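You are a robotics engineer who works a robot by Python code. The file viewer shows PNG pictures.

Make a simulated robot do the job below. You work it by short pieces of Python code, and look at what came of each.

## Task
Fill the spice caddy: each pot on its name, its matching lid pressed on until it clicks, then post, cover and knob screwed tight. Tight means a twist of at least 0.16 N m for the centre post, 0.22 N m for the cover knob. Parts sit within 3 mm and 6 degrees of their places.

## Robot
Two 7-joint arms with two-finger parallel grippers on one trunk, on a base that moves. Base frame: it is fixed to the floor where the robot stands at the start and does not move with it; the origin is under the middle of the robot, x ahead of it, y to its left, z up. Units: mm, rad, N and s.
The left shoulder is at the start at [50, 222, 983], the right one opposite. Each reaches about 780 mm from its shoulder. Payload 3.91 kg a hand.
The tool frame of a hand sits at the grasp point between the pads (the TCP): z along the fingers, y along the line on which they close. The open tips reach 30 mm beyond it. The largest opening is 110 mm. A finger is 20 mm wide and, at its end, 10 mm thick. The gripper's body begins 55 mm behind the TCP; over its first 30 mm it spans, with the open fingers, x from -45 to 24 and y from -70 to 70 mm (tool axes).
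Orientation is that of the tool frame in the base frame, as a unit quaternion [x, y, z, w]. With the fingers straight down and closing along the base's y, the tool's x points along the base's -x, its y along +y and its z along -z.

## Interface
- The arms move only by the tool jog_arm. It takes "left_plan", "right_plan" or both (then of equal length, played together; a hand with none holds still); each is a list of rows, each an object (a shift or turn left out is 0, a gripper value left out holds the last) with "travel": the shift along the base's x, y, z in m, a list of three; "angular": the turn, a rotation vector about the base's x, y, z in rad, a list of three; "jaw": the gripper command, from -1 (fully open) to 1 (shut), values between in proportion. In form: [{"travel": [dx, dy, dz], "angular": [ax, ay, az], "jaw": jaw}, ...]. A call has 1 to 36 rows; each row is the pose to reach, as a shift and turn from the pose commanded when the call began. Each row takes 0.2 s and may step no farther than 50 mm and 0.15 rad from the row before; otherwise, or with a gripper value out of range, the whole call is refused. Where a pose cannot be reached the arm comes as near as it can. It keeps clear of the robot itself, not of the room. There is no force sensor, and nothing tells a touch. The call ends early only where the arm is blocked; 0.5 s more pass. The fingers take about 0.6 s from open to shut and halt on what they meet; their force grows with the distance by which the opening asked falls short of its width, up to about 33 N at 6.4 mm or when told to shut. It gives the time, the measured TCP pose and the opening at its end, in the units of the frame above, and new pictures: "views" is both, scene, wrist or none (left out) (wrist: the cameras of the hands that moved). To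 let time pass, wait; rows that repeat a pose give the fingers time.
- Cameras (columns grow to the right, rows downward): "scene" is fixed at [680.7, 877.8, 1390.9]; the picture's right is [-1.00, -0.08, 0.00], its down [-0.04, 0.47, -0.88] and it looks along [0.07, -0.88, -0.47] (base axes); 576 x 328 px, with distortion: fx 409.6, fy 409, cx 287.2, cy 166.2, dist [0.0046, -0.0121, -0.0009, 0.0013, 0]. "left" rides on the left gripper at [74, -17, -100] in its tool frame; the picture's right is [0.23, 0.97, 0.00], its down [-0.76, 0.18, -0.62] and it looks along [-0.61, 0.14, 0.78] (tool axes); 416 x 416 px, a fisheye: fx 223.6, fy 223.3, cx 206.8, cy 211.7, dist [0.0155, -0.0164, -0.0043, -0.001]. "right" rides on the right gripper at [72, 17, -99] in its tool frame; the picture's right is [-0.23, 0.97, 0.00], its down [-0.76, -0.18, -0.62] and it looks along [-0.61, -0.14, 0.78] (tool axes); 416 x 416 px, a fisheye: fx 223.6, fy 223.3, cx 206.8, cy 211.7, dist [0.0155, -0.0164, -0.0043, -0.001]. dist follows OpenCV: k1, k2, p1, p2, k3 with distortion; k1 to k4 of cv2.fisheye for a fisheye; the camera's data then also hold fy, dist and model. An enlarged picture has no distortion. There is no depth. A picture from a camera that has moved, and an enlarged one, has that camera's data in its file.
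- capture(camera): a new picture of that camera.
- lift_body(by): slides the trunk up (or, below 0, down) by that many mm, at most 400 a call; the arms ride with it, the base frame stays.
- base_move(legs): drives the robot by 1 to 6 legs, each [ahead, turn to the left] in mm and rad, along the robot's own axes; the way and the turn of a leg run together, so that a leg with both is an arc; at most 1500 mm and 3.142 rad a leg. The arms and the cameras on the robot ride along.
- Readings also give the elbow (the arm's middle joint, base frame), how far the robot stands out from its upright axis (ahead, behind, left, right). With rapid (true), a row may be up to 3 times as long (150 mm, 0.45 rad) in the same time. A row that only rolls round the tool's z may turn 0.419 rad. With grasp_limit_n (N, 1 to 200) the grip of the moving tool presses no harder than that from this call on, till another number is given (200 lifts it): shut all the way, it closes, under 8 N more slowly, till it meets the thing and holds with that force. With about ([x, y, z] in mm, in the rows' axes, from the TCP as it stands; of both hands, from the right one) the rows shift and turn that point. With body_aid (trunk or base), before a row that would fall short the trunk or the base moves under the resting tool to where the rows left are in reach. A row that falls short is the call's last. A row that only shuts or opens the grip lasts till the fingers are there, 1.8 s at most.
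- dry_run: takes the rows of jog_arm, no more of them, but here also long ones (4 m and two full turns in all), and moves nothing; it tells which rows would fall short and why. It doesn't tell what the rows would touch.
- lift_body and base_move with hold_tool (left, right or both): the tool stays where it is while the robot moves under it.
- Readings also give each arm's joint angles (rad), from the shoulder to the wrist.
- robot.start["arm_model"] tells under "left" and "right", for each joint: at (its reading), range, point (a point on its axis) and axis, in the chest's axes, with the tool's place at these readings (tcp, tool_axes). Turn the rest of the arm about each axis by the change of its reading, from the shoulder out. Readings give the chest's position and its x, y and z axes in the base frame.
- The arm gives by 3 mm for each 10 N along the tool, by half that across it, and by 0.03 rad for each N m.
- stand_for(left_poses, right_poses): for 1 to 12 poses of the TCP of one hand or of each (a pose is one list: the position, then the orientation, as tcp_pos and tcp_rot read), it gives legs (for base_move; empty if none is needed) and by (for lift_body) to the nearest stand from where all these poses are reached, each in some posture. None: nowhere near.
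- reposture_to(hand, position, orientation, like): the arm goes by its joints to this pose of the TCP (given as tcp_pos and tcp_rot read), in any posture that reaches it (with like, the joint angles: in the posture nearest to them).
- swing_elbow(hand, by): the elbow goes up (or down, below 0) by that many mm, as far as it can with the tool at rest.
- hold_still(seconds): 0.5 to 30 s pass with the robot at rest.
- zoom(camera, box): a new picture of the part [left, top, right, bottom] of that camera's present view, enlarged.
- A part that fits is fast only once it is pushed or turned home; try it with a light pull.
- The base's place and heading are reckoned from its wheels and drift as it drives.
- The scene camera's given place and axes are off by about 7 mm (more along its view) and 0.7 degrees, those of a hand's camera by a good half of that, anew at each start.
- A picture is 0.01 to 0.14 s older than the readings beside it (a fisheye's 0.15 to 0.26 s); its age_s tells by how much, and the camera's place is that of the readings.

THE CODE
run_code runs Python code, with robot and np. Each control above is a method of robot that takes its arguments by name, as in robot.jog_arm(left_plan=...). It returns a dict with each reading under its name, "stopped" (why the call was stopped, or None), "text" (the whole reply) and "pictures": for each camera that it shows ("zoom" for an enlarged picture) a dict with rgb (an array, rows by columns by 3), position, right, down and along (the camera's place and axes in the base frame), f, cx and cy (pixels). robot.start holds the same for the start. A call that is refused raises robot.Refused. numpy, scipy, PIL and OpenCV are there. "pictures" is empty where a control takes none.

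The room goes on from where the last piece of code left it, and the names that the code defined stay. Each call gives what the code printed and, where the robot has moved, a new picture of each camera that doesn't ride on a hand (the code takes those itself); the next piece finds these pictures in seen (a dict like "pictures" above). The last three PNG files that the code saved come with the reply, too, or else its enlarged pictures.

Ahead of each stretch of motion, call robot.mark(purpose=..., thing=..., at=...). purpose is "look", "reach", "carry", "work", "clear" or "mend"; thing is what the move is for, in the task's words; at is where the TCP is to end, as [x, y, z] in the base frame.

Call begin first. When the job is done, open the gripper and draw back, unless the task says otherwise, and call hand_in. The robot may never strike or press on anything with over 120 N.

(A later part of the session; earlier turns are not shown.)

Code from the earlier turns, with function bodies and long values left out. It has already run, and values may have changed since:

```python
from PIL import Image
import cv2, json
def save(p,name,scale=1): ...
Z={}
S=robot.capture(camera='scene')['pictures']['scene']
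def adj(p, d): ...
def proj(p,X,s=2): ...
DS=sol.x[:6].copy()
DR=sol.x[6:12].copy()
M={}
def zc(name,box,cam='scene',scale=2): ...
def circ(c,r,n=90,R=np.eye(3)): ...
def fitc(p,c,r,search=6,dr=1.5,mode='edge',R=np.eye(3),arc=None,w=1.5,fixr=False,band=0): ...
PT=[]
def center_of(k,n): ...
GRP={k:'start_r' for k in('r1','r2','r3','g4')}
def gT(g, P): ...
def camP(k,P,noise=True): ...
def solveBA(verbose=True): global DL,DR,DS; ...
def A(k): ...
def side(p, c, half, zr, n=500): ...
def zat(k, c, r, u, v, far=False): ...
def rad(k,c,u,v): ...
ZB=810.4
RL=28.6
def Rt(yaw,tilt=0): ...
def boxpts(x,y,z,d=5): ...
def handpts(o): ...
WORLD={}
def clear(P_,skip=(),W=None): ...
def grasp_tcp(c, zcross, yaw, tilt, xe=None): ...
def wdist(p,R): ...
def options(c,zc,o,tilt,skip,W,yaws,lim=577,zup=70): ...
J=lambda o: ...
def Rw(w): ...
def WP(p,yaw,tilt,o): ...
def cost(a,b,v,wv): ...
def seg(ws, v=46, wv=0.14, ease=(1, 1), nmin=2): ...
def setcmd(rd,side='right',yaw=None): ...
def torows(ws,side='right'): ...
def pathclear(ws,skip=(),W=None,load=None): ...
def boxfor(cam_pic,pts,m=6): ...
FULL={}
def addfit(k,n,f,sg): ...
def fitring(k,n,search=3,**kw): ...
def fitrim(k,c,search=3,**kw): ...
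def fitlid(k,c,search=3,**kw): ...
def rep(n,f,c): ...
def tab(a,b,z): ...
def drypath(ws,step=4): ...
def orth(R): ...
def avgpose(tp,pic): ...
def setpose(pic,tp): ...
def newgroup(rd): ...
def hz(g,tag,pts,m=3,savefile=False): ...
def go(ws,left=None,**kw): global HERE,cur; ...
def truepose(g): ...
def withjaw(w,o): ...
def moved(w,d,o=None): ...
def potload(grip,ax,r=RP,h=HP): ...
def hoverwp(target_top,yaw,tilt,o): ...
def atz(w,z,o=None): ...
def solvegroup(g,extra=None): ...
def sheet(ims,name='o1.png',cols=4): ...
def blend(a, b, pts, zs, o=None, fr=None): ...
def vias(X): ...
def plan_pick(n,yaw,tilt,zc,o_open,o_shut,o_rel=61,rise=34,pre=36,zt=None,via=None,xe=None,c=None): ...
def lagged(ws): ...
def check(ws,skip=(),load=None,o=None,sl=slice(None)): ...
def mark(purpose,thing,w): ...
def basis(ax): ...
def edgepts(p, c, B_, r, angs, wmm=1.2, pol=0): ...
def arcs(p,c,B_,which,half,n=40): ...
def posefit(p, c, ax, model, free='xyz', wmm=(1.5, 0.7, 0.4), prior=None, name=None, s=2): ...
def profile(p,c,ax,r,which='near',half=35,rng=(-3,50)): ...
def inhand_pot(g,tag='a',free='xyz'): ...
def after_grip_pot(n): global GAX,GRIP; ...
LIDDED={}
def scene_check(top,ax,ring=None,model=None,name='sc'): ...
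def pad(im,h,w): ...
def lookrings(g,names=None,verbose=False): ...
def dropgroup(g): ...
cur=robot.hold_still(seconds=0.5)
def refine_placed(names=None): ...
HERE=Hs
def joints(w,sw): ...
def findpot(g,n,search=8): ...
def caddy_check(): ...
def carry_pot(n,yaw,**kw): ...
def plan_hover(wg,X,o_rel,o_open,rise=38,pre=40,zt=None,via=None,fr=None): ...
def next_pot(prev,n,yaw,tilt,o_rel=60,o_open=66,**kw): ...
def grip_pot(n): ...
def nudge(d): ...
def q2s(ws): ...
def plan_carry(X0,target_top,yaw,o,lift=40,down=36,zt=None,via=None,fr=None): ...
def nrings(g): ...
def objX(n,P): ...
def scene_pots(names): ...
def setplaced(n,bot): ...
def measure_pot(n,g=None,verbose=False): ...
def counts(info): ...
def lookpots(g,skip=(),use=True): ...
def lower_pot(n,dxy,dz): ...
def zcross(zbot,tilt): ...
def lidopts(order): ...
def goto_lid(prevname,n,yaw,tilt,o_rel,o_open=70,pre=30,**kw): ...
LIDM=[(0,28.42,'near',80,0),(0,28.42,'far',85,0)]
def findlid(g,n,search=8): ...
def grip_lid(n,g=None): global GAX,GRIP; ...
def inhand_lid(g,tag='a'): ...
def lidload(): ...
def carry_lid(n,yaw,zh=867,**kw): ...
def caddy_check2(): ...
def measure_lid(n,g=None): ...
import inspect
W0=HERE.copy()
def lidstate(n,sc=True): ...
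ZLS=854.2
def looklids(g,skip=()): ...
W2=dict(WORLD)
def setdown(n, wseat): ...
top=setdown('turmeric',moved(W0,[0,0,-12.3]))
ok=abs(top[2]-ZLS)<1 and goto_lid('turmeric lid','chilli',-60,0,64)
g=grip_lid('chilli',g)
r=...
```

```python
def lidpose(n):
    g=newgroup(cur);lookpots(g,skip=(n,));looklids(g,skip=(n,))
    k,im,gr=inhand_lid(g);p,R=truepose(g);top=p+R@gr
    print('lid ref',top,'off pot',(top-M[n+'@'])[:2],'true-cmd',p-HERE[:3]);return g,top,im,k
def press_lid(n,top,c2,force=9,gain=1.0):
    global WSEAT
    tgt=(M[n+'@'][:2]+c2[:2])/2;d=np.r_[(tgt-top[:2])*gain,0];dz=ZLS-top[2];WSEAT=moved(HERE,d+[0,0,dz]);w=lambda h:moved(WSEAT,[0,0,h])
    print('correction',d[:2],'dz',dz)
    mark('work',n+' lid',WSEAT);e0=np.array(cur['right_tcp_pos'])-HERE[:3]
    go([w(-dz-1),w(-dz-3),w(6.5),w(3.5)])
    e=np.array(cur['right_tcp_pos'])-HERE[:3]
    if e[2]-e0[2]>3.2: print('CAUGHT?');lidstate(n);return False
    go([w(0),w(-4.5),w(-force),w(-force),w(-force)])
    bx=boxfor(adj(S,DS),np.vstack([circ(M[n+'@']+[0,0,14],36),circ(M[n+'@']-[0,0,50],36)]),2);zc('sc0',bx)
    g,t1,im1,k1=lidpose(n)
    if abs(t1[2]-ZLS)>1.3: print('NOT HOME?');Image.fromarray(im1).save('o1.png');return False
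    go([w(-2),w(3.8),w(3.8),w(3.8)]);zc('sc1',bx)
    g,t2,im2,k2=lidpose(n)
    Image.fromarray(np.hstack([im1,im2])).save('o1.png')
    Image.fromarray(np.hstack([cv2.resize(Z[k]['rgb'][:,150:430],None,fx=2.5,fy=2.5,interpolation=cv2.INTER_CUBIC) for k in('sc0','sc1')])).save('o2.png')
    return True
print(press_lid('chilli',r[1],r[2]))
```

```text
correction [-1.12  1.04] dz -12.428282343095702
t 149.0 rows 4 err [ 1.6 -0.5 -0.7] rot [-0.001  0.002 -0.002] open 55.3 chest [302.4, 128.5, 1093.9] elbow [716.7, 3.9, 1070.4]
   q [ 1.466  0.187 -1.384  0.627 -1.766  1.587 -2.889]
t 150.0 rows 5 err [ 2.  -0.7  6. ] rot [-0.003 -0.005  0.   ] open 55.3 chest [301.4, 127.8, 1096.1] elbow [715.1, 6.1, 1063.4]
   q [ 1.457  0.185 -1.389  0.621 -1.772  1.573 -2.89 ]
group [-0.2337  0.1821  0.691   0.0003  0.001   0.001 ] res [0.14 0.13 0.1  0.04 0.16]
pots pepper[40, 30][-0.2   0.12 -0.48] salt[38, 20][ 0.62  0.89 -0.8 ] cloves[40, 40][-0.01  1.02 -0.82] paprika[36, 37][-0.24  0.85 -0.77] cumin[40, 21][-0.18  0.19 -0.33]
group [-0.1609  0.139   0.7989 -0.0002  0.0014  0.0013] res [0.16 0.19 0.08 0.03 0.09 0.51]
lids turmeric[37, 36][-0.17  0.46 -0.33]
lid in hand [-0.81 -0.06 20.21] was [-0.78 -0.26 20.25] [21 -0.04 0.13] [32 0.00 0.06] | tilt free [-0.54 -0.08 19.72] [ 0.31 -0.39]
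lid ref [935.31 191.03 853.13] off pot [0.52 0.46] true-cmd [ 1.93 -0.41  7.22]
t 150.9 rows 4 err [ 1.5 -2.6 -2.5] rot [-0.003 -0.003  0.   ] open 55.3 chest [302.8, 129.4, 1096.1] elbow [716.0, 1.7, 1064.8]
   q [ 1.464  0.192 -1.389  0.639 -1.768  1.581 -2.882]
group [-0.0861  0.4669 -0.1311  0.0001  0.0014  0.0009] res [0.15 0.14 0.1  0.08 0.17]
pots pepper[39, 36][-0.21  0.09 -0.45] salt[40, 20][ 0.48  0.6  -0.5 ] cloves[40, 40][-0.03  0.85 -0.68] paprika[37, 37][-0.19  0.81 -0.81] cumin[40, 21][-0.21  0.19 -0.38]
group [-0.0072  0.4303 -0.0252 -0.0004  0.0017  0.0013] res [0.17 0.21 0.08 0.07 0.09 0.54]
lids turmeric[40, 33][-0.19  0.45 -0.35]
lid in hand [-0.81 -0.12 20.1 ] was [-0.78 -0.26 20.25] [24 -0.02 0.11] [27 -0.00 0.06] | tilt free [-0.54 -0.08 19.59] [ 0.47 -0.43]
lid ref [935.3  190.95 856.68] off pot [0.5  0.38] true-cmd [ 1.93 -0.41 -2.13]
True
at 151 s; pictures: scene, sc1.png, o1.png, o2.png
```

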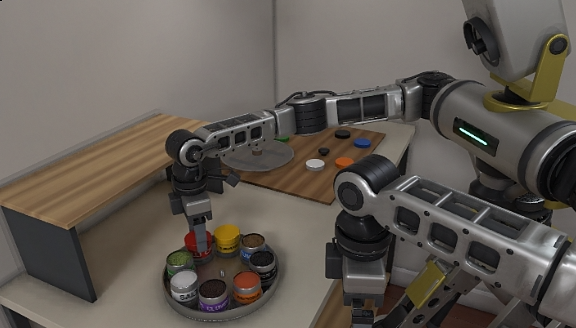

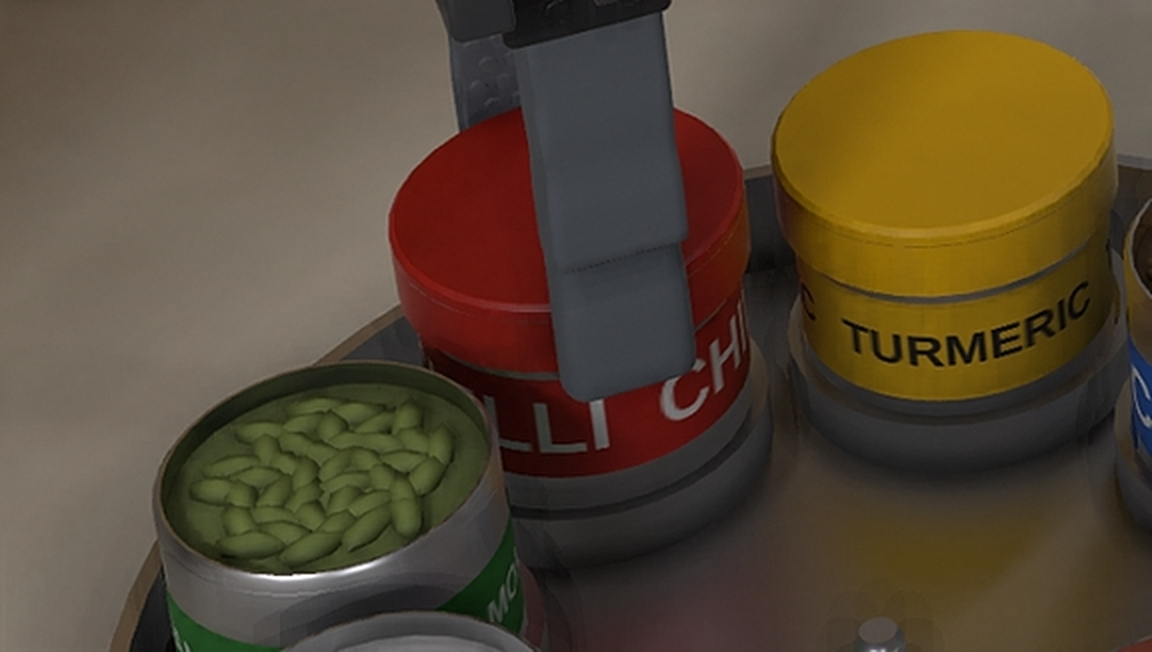

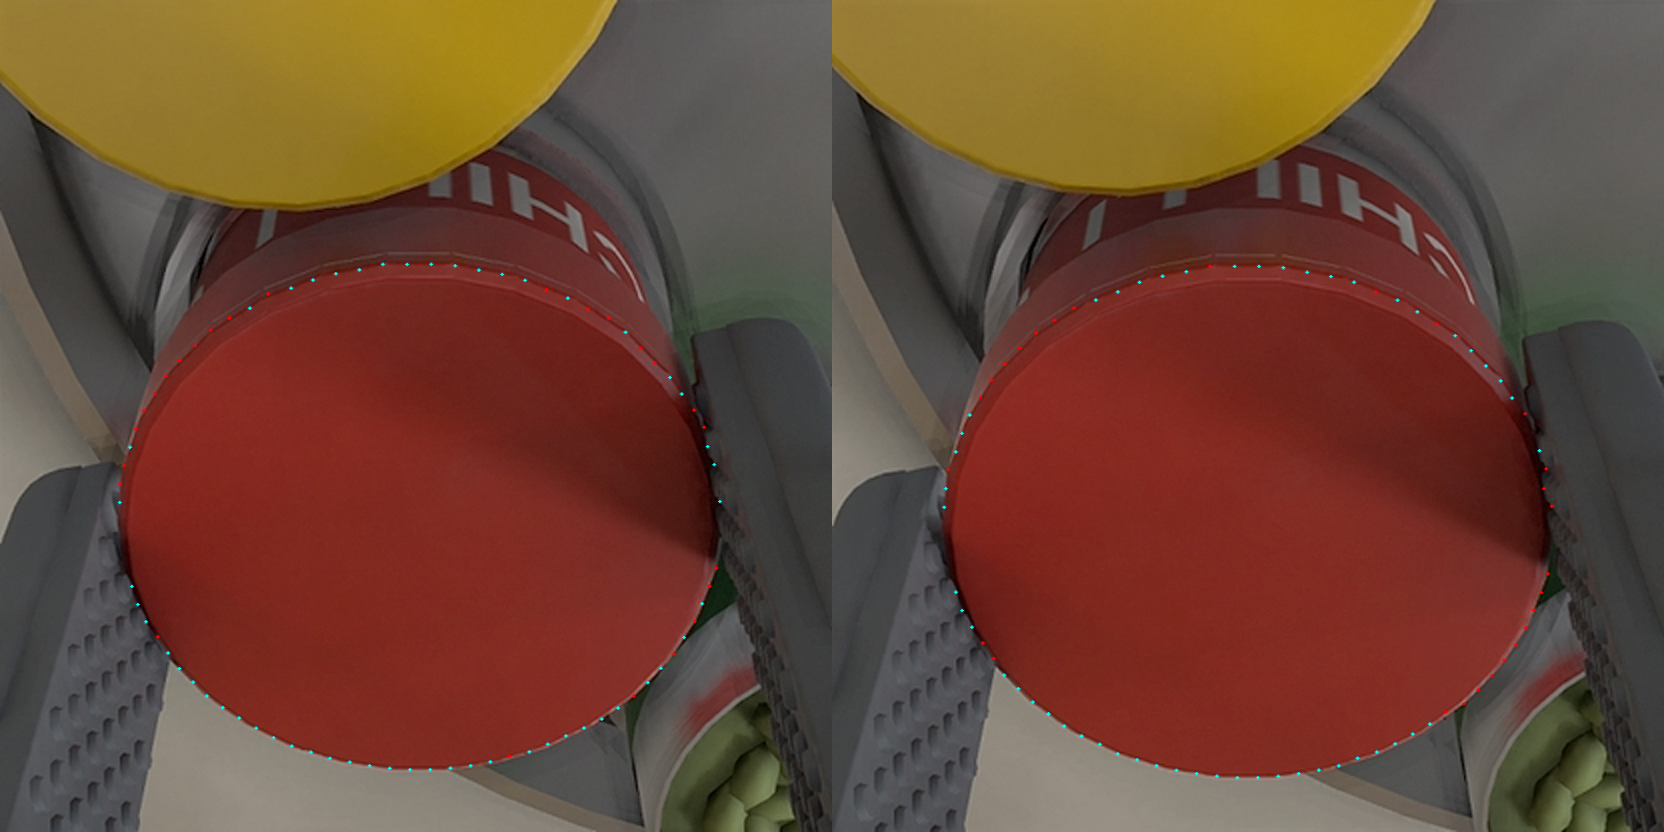

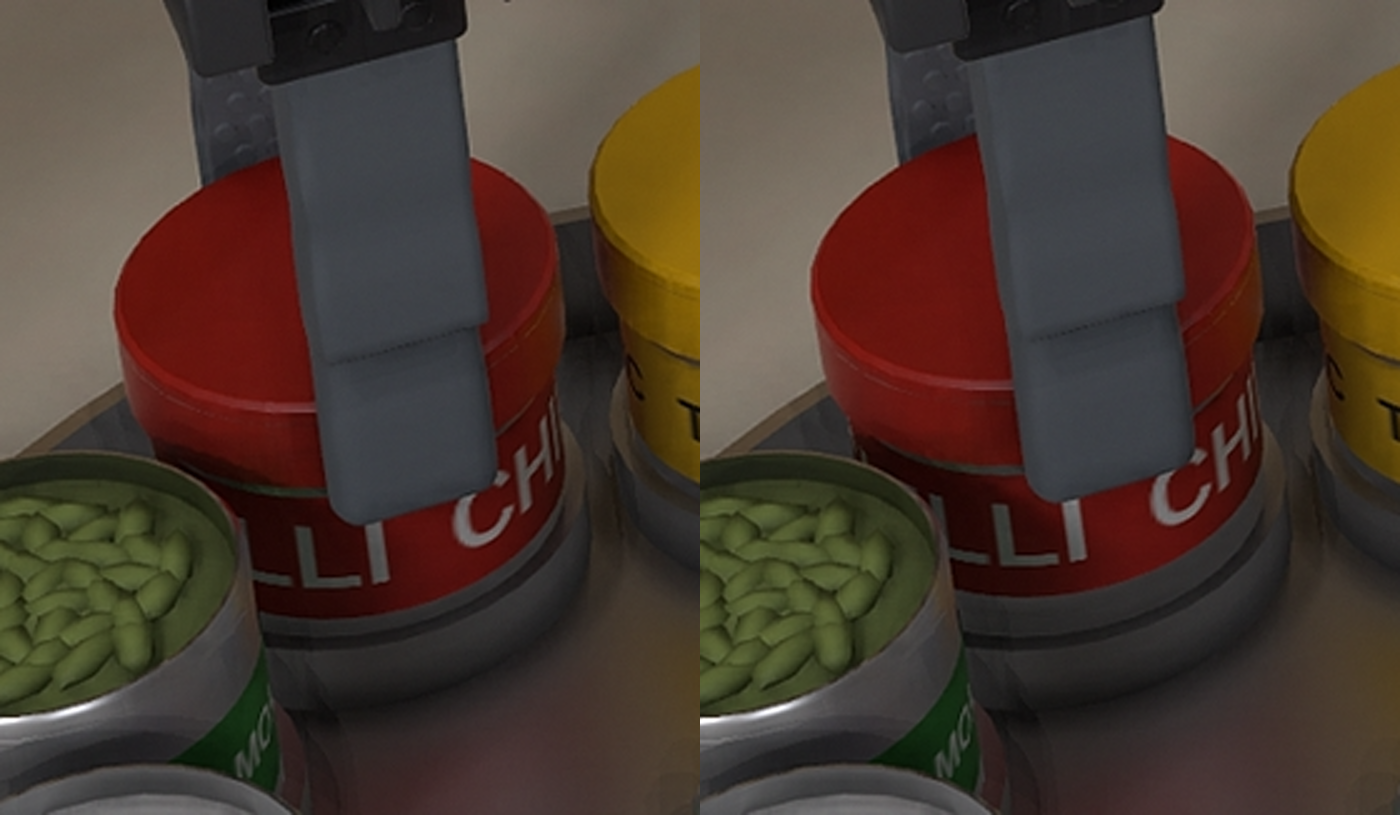

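```python
top=setdown('chilli',WSEAT)
ok=abs(top[2]-ZLS)<1.5 and goto_lid('chilli lid','paprika',-35,0,64)
print(ok)
if ok:
    g=newgroup(cur);save(FULL[g],'full.png',2)
    zc('cd',[158,222,290,328])
    g=grip_lid('paprika',g);print(g)
```

```text
t 151.7 rows 3 err [ 1.8 -0.6 -1.1] rot [-0.003 -0.003  0.   ] open 55.3 chest [302.5, 129.3, 1096.2] elbow [713.0, 1.9, 1066.9]
   q [ 1.459  0.188 -1.389  0.63  -1.768  1.574 -2.885]
group [-0.0382  0.6746  1.9819  0.0005  0.0014  0.0007] res [0.14 0.1  0.08 0.05 0.16]
pots pepper[40, 30][-0.19  0.1  -0.45] salt[39, 21][ 0.61  0.91 -0.83] cloves[40, 40][-0.01  0.83 -0.65] paprika[37, 38][-0.19  0.71 -0.71] cumin[40, 21][-0.16  0.17 -0.25]
group [0.0265 0.6406 2.0732 0.     0.0017 0.001 ] res [0.17 0.16 0.06 0.04 0.1  0.5 ]
lids turmeric[37, 33][-0.17  0.46 -0.21]
lid in hand [-0.86 -0.06 20.1 ] was [-0.78 -0.26 20.25] [24 -0.02 0.13] [27 -0.00 0.07] | tilt free [-0.39  0.01 19.3 ] [ 0.68 -0.24]
set down: lid ref [935.4  191.   854.27] off pot [0.6  0.43] true-cmd [ 2.02 -0.44  0.45]
rows 25 clear (1.9, 'chilli', 3) reach 266..568
every row is in reach
t 152.3 rows 1 err [ 0.1  0.6 -1.7] rot [-0.003 -0.003  0.   ] open 63.7 chest [302.4, 129.5, 1096.1] elbow [715.6, 3.5, 1064.4]
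   q [ 1.459  0.188 -1.391  0.637 -1.768  1.574 -2.88 ]
t 156.8 rows 22 err [-0.8  1.  -0.1] rot [-0.001 -0.004  0.003] open 69.3 chest [302.5, 127.4, 1096.3] elbow [339.0, -344.1, 1133.7]
   q [ 1.353  2.29  -1.614  2.337 -1.614  1.319 -2.136]
True
paprika lid seen [ 607.15 -258.37  821.21] d [ 0.29 -0.65 -0.65] [30 -0.01 0.09] [40 -0.00 0.04] | plane fit [ 0.03 -0.36  0.  ] 28.33067041544414
descend [  1.4   -1.19 -30.9 ]
t 157.9 rows 4 err [-0.5  0.8 -0.4] rot [-0.003 -0.001  0.006] open 69.3 chest [302.6, 128.0, 1095.9] elbow [353.0, -347.6, 1129.3]
   q [ 1.354  2.244 -1.737  2.307 -1.702  1.229 -2.114]
t 158.5 rows 1 err [-0.5  0.8 -0.4] rot [-0.003 -0.001  0.003] open 54.9 chest [302.6, 128.1, 1095.9] elbow [349.9, -350.8, 1129.6]
   q [ 1.353  2.244 -1.738  2.307 -1.702  1.229 -2.114]
lid in hand [ 0.28  0.11 19.14] was [ 0.19  0.07 19.3 ] [28 -0.00 0.08] [34 0.01 0.05] | tilt free [ 0.33  0.14 19.04] [ 0.08 -0.07]
None
at 159 s; pictures: scene, full.png, cd.png, o1.png
```

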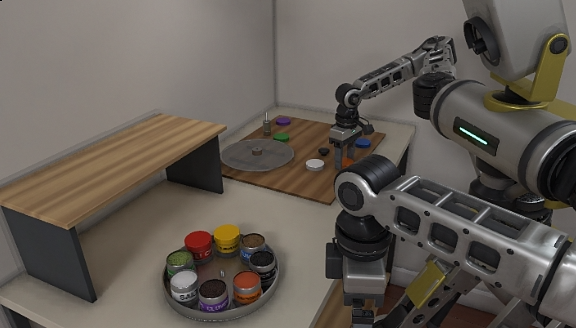

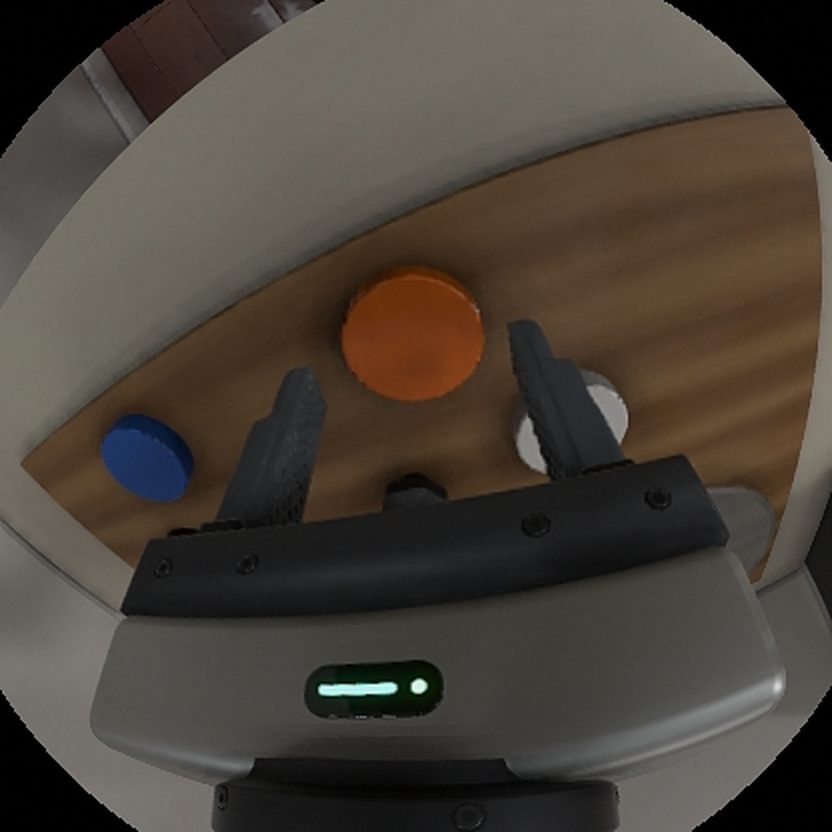

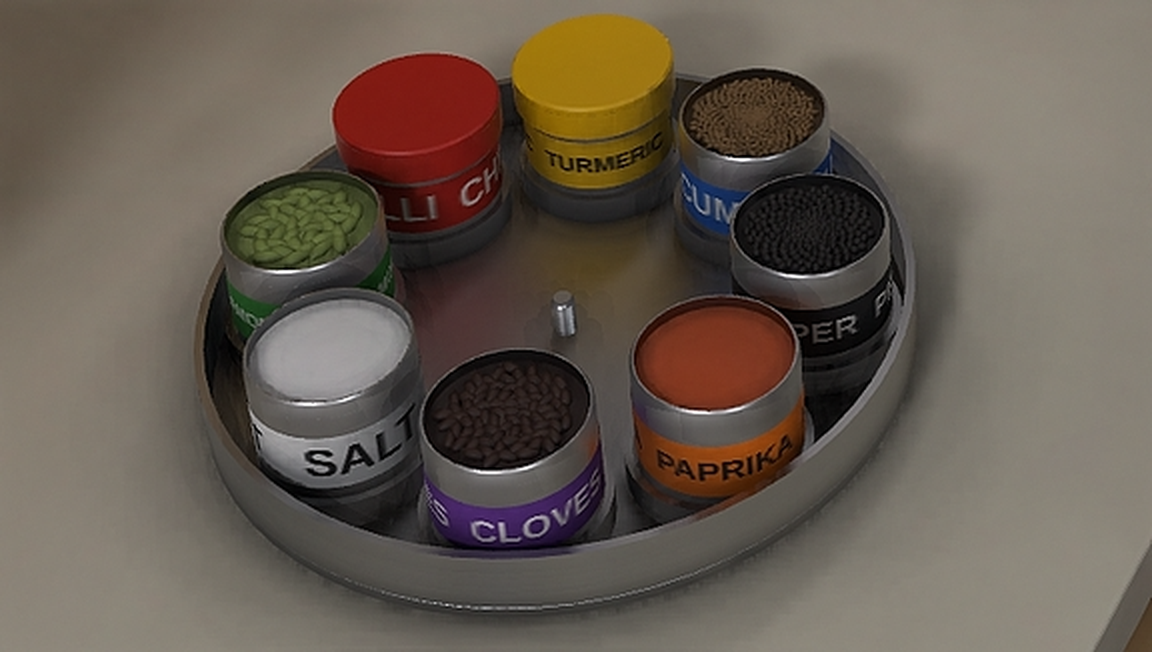

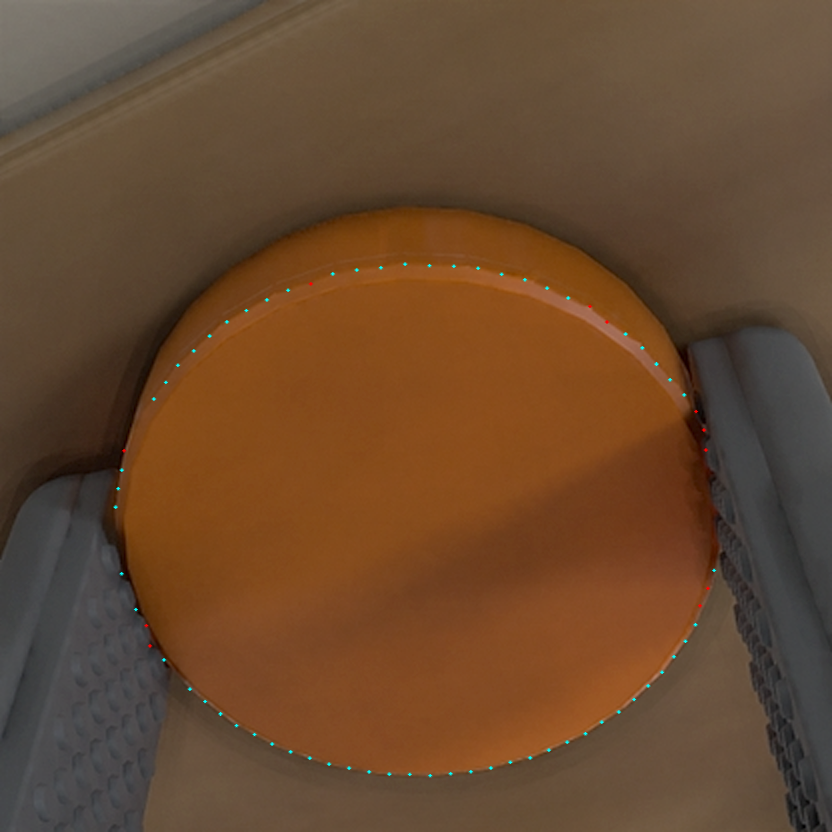

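```python
src=inspect.getsource(grip_lid).replace("-56.5)<1.5","-55.5)<1.6");exec(src)
r=carry_lid('paprika',38)
print(r)
```

```text
rows 26 clear (5.0, 'paprika', 49) reach 267..531
every row is in reach
caddy wall [-0.16  0.42] [8 -0.26 0.26] [23 -0.01 0.10] pots moved [0.5 0.4 0.3 0.5 0.2 0.5 0.4 0.4]
t 163.8 rows 26 err [ 0.3  0.9 -1. ] rot [ 0.001 -0.002  0.003] open 54.9 chest [303.2, 128.1, 1095.7] elbow [707.0, 31.6, 1063.9]
   q [ 1.457  0.086 -1.426  1.021 -1.74   1.623 -2.536]
group [-0.9674 -0.664   0.5628 -0.0005 -0.      0.0002] res [0.06 0.05]
pots pepper[39, 40][ 0.11 -0.03 -0.11] cumin[40, 39][-0.05  0.03 -0.  ]
group [-1.0655 -0.6094  0.6772 -0.0005  0.0001  0.0007] res [0.04 0.02 0.23 0.28]
lids turmeric[31, 29][-0.78  0.77  0.64]
group [-1.0044 -0.6368  0.6663 -0.0005 -0.0003 -0.    ] res [0.06 0.04 0.15]
lid in hand [ 0.58  0.14 18.82] was [ 0.28  0.11 19.14] [30 -0.01 0.06] [32 -0.00 0.05] | tilt free [ 0.5   0.11 19.01] [-0.21 -0.11]
own pot [0.09 0.33 0.  ] [35 -0.02 0.04] [33 -0.01 0.06]
lid ref [809.99 301.85 867.69] off pot [-1.    0.51] axis [-0.05  0.08] true-cmd [-0.64  0.94  0.39]
scene says [ 0.03  0.66 -0.  ] [4 0.19 0.21] [13 -0.03 0.16] [20 -0.04 0.05]
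('p55', array([809.99, 301.85, 867.69]), array([811.08, 301.65, 851.7 ]))
at 164 s; pictures: scene, cd.png, sc.png, o1.png
```

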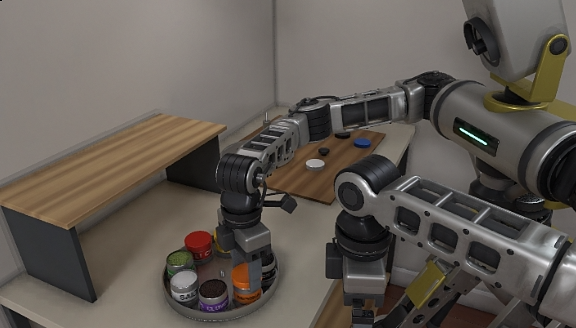

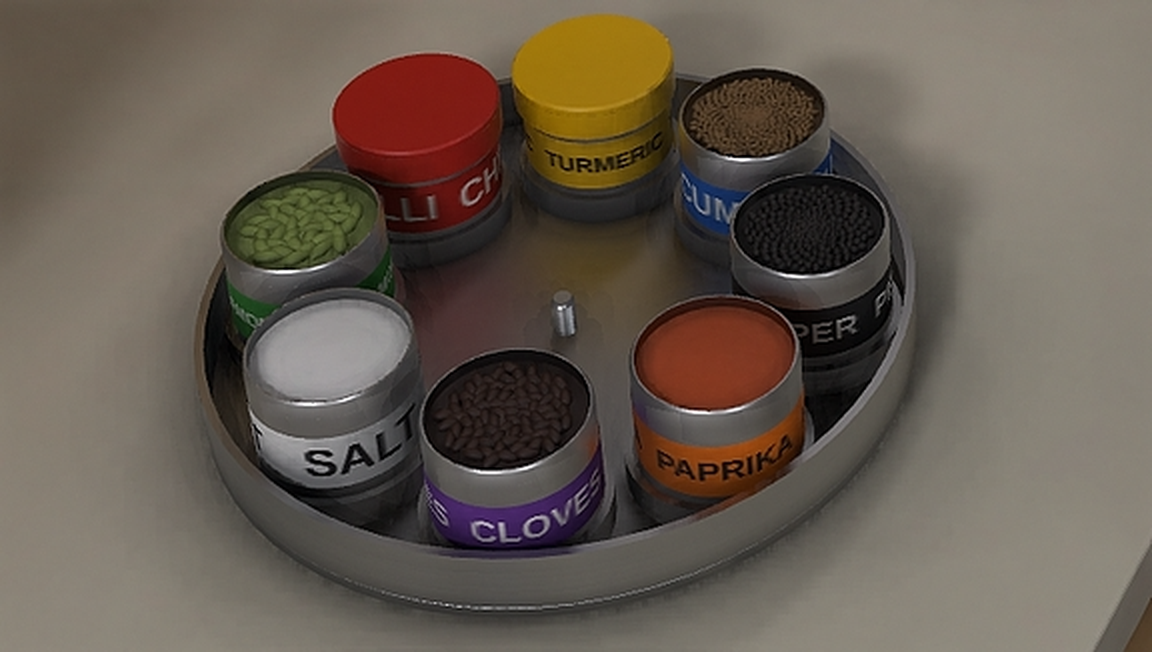

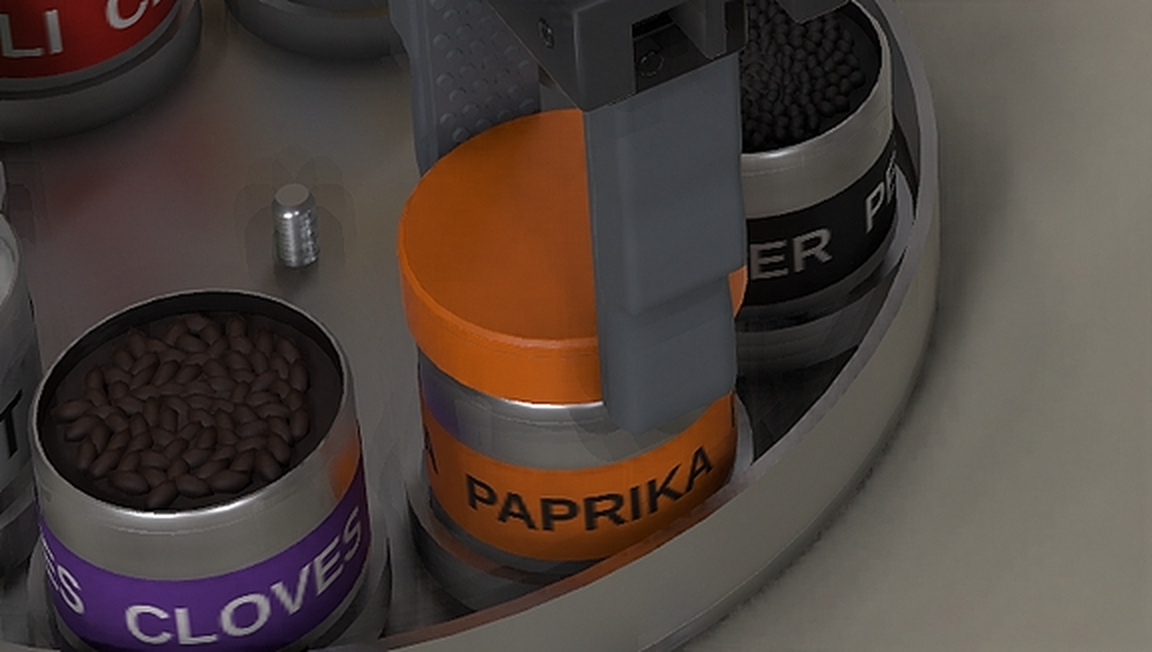

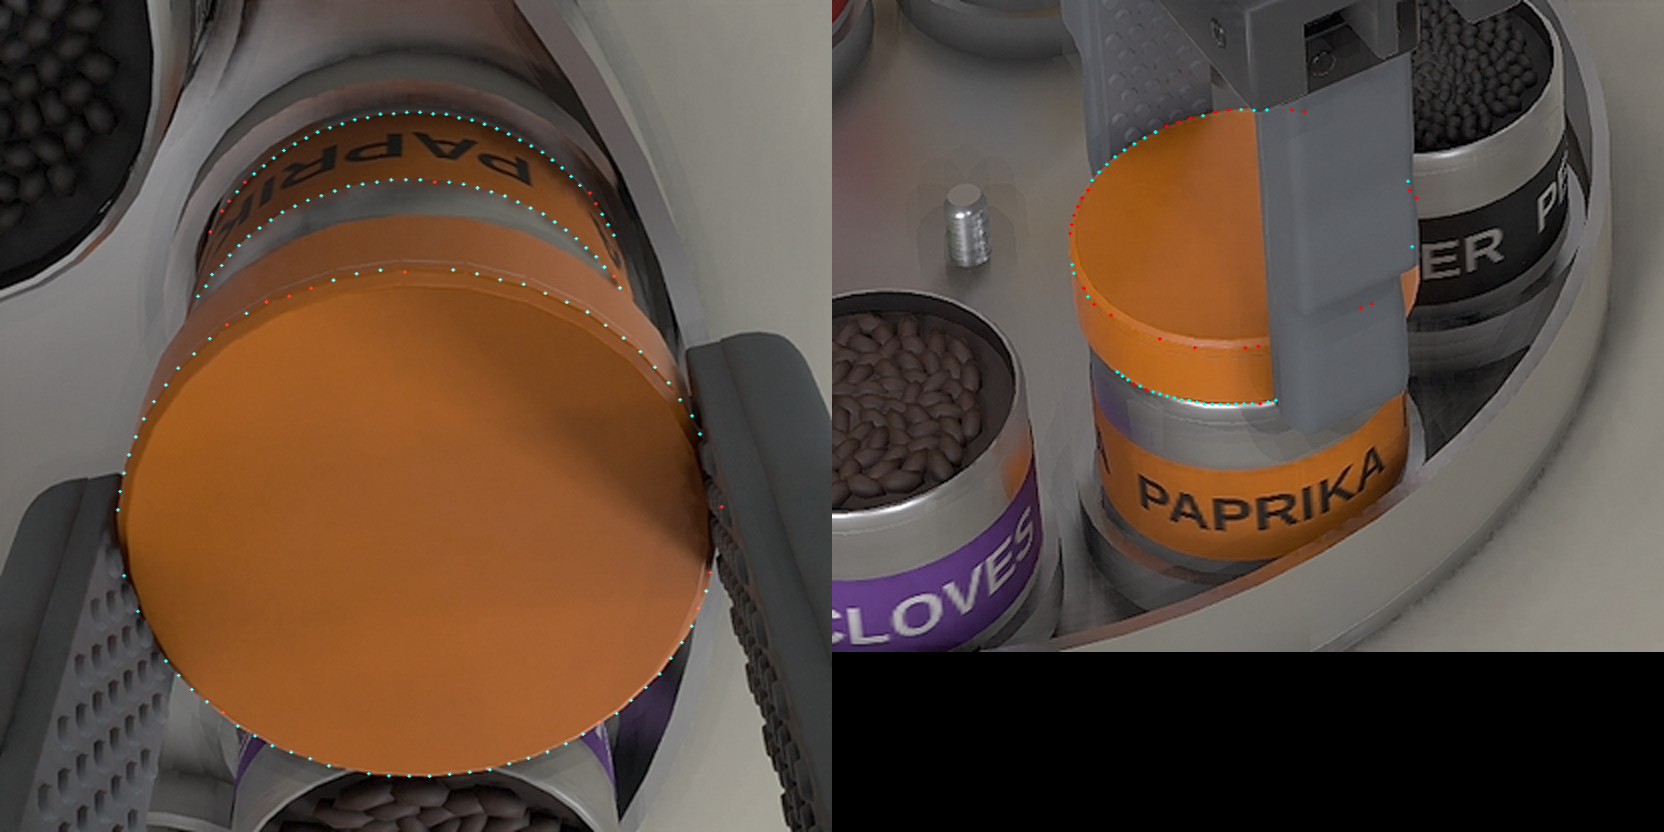

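```python
print(press_lid('paprika',r[1],r[2]))
```

```text
correction [ 1.05 -0.36] dz -13.486475434836734
t 165.0 rows 4 err [-0.9 -0.4 -1.2] rot [-0.001 -0.003  0.003] open 54.9 chest [303.1, 128.0, 1095.7] elbow [706.4, 31.6, 1059.4]
   q [ 1.442  0.086 -1.435  1.014 -1.749  1.606 -2.543]
t 166.1 rows 5 err [ 0.2 -0.6  8.6] rot [ 0.003 -0.003  0.003] open 54.9 chest [300.9, 128.5, 1094.4] elbow [707.0, 29.8, 1056.3]
   q [ 1.435  0.084 -1.438  1.007 -1.752  1.597 -2.546]
group [-0.5096  0.0716  0.3781 -0.0003 -0.      0.    ] res [0.04 0.03]
pots pepper[40, 40][ 0.12 -0.05 -0.19] cumin[39, 40][-0.03  0.02 -0.  ]
group [-0.6161  0.133   0.514  -0.0003 -0.0001  0.0005] res [0.02 0.   0.19 0.24]
lids turmeric[26, 26][-0.77  0.73  0.61] chilli[33, 22][-1.75  0.41  1.1 ]
lid in hand [ 0.56  0.17 18.83] was [ 0.28  0.11 19.14] [26 0.00 0.08] [34 0.00 0.04] | tilt free [ 0.55  0.13 18.88] [-0.14 -0.16]
lid ref [811.25 300.86 854.48] off pot [ 0.26 -0.46] true-cmd [-0.3   0.3   9.36]
t 167.0 rows 4 err [ 0.3 -0.6 -1.4] rot [ 0.001 -0.002  0.003] open 54.9 chest [301.9, 128.2, 1094.0] elbow [706.4, 32.2, 1062.5]
   q [ 1.442  0.086 -1.436  1.014 -1.747  1.604 -2.543]
group [-0.8289  0.3533  0.2515 -0.0003 -0.0001  0.0001] res [0.05 0.04]
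pots pepper[39, 40][ 0.08 -0.03 -0.06] cumin[40, 40][-0.03  0.02 -0.02]
group [-0.9482  0.424   0.4286 -0.0003 -0.0002  0.0005] res [0.03 0.01 0.17 0.2 ]
lids turmeric[29, 27][-0.85  0.81  0.73] chilli[34, 17][-0.67  0.03  0.37]
lid in hand [ 0.59  0.12 18.82] was [ 0.28  0.11 19.14] [27 0.00 0.05] [35 0.00 0.04] | tilt free [ 0.6   0.12 18.8 ] [0.05 0.09]
lid ref [811.29 300.93 857.09] off pot [ 0.3  -0.39] true-cmd [-0.24  0.46 -0.84]
True
at 167 s; pictures: scene, sc1.png, o1.png, o2.png
```

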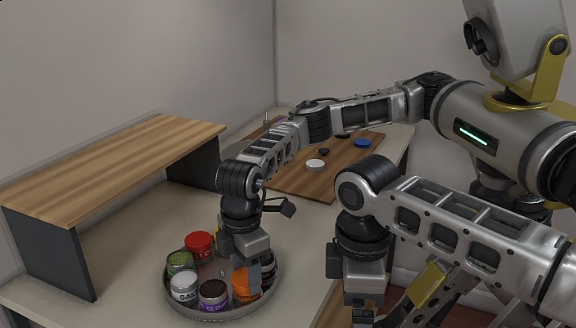

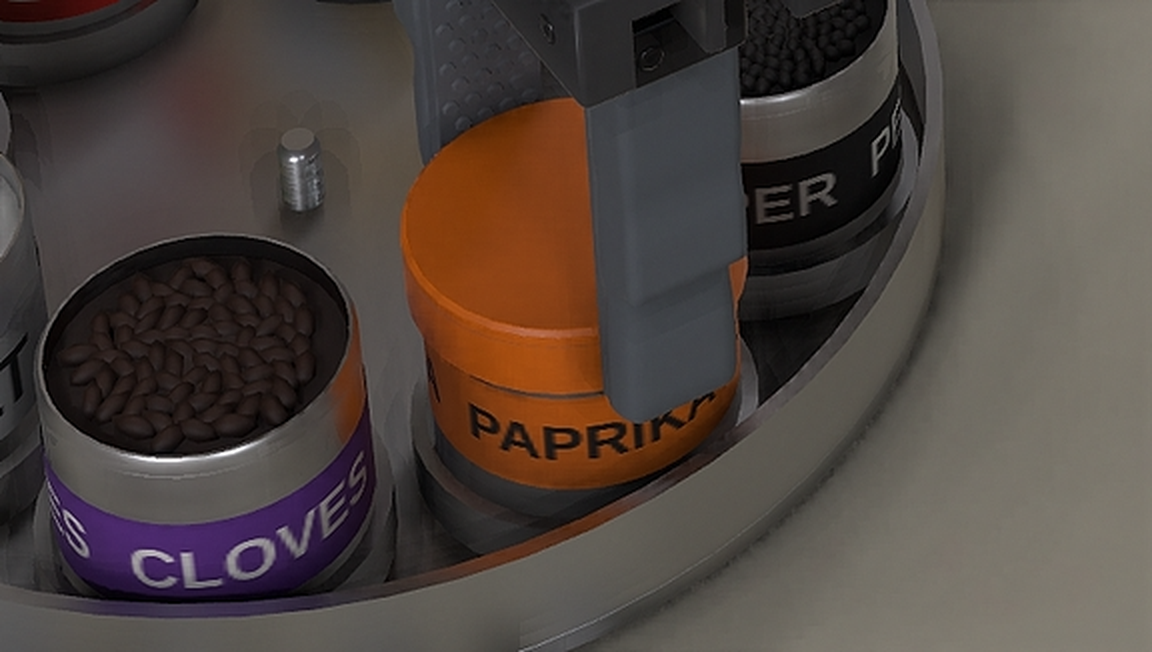

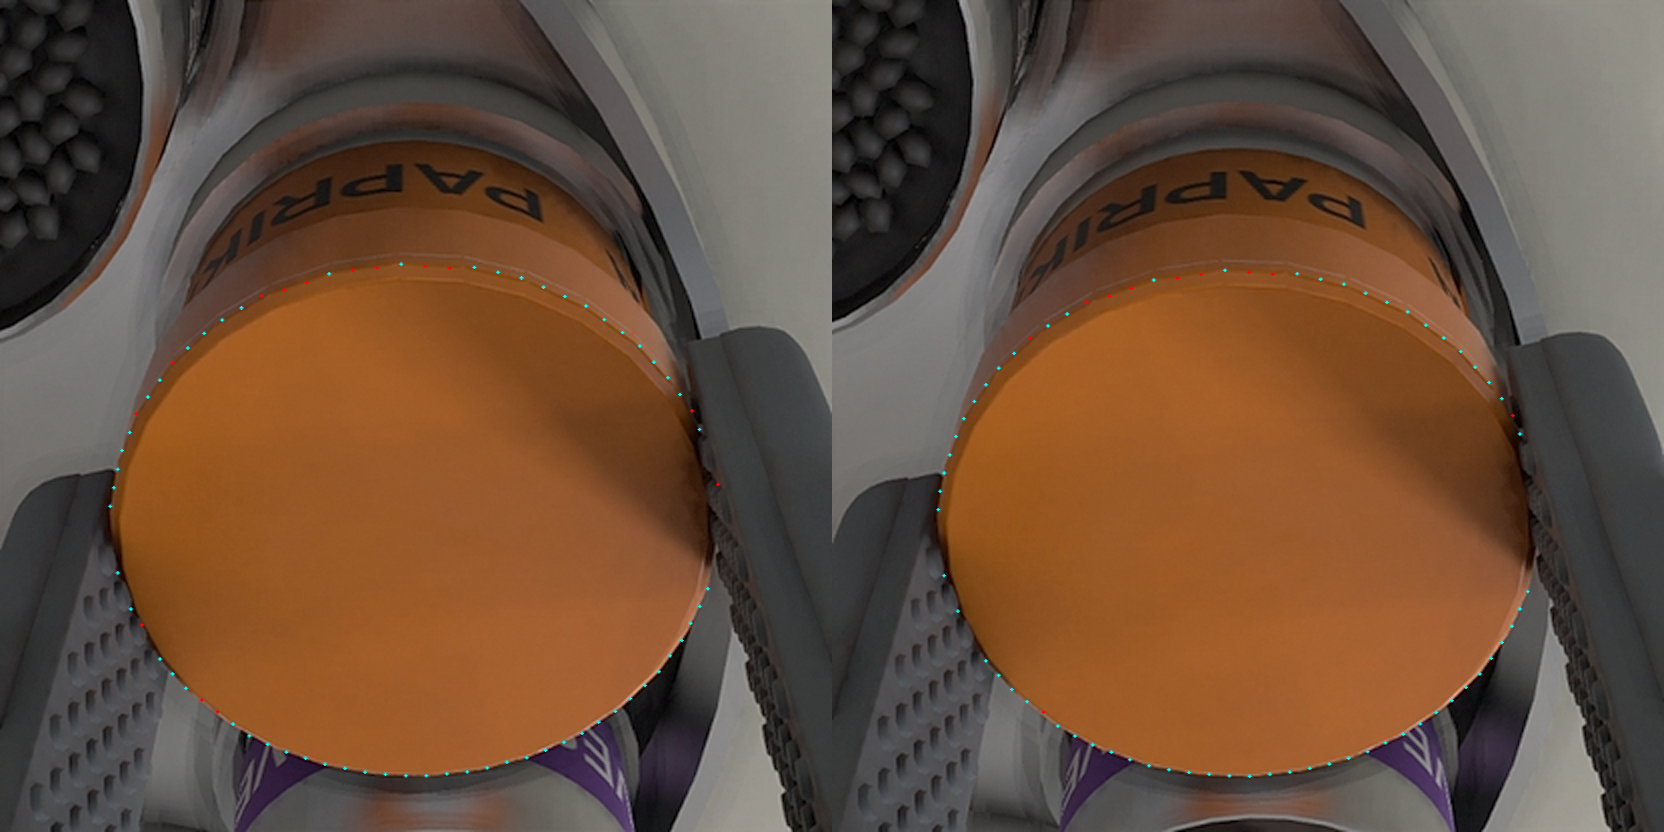

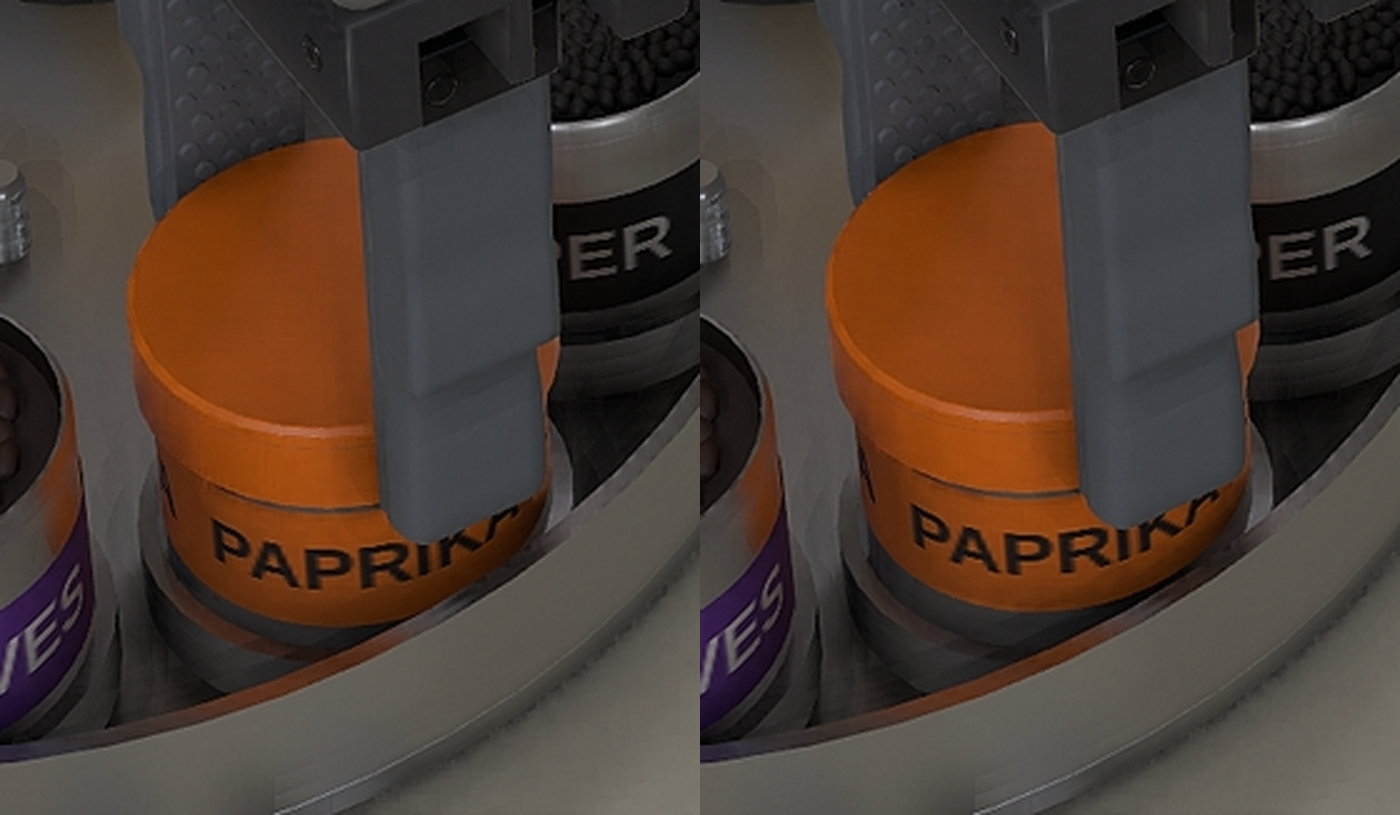

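```python
def fetch(prev,n,yaw,pyaw,tilt=0,**kw):
    global r
    r=None;top=setdown(prev,WSEAT)
    if not(abs(top[2]-ZLS)<1.5 and goto_lid(prev+' lid',n,yaw,tilt,64,**kw)): return
    g=newgroup(cur);save(FULL[g],'full.png',2)
    g=grip_lid(n,g);print(g)
    if g: r=carry_lid(n,pyaw);print(r)
fetch('paprika','pepper',-80,-82)
```

```text
t 167.7 rows 3 err [0.6 1.4 1.1] rot [ 0.001 -0.002  0.003] open 54.9 chest [301.6, 128.0, 1094.2] elbow [706.2, 34.0, 1058.8]
   q [ 1.436  0.086 -1.44   1.012 -1.751  1.599 -2.545]
group [-0.476  -0.3712  0.699  -0.0004 -0.0001  0.0001] res [0.04 0.04]
pots pepper[39, 40][ 0.09 -0.04 -0.13] cumin[40, 40][-0.07  0.07  0.05]
group [-0.5594 -0.3206  0.8239 -0.0004 -0.0001  0.0003] res [0.02 0.01 0.16 0.17]
lids turmeric[26, 28][-0.81  0.75  0.7 ]
lid in hand [ 0.48  0.1  19.02] was [ 0.28  0.11 19.14] [25 -0.02 0.11] [36 0.01 0.03] | tilt free [ 0.5   0.11 18.98] [0.05 0.08]
set down: lid ref [811.65 300.88 854.41] off pot [ 0.65 -0.44] true-cmd [0.02 0.35 1.67]
rows 28 clear (3.1, 'paprika', 3) reach 334..532
every row is in reach
t 168.3 rows 1 err [ 0.5 -1.4 -0.7] rot [ 0.001 -0.002  0.003] open 64.0 chest [301.7, 128.1, 1094.1] elbow [706.0, 29.5, 1058.1]
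   q [ 1.433  0.086 -1.442  1.012 -1.752  1.595 -2.545]
t 173.4 rows 25 err [-0.1  1.  -1.3] rot [ 0.002 -0.004  0.002] open 69.9 chest [301.8, 128.1, 1094.3] elbow [356.8, -352.7, 1114.8]
   q [ 1.429  2.229 -1.669  1.471 -1.459  1.37  -2.175]
pepper lid seen [ 603.88 -487.37  821.19] d [-0.69 -0.99 -0.67] [26 0.01 0.11] [27 0.02 0.10] | plane fit [-0.67 -0.7   0.  ] 28.24346502659753
descend [  0.19  -0.5  -30.07]
t 174.6 rows 4 err [-0.2 -1.5 -1. ] rot [ 0.002 -0.004  0.002] open 69.9 chest [301.8, 128.1, 1094.3] elbow [362.7, -354.6, 1110.4]
   q [ 1.454  2.204 -1.772  1.447 -1.457  1.285 -2.183]
t 175.2 rows 1 err [-0.2 -1.5 -1. ] rot [ 0.002 -0.004  0.002] open 55.7 chest [301.8, 128.1, 1094.3] elbow [362.7, -354.6, 1110.4]
   q [ 1.454  2.204 -1.773  1.447 -1.459  1.285 -2.183]
lid in hand [ 0.49 -0.14 20.16] was [ 1.27  0.05 19.  ] [24 -0.05 0.08] [30 -0.00 0.06] | tilt free [ 0.98  0.09 19.22] [-0.2  -0.72]
p60
rows 27 clear (4.9, 'pepper', 51) reach 337..475
every row is in reach
caddy wall [-0.18  0.41] [9 -0.21 0.21] [23 0.01 0.11] pots moved [0.5 0.3 0.3 0.6 1.  0.5 0.4 0.4]
t 180.7 rows 27 err [ 0.6  1.1 -0.8] rot [-0.003 -0.003 -0.001] open 55.7 chest [302.3, 128.2, 1090.5] elbow [721.1, -40.1, 1049.3]
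   q [ 1.41   0.319 -1.381  1.382 -1.749  1.681 -0.323]
group [ 0.3956  0.3695  0.2039  0.0001 -0.0001 -0.    ] res [0.01]
pots cloves[36, 33][ 0.19  0.   -0.39]
group [ 0.7317  0.4171 -0.2059 -0.0003 -0.0003  0.0016] res [0.13 0.51 0.48]
lids chilli[29, 20][-0.46 -0.27 -0.01] paprika[40, 33][ 0.4  -0.39 -0.34]
group [ 0.7362  0.418  -0.2117 -0.0003 -0.0003  0.0016] res [0.13 0.52 0.49]
lid in hand [ 0.63 -0.13 20.04] was [ 0.49 -0.14 20.16] [24 -0.02 0.13] [28 0.01 0.07] | tilt free [ 0.92  0.01 19.36] [-0.69 -0.21]
own pot [ 0.18 -0.14  0.  ] [25 -0.02 0.04] [18 -0.02 0.07]
lid ref [791.57 241.97 865.83] off pot [0.82 1.1 ] axis [0.1  0.36] true-cmd [ 1.14  1.47 -1.47]
scene says [-0.1  -0.09  0.  ] [5 0.06 0.18] [17 -0.08 0.10] [37 -0.04 0.07]
('p61', array([791.57, 241.97, 865.83]), array([790.92, 240.66, 851.7 ]))
at 181 s; pictures: scene, cd.png, sc.png, o1.png
```

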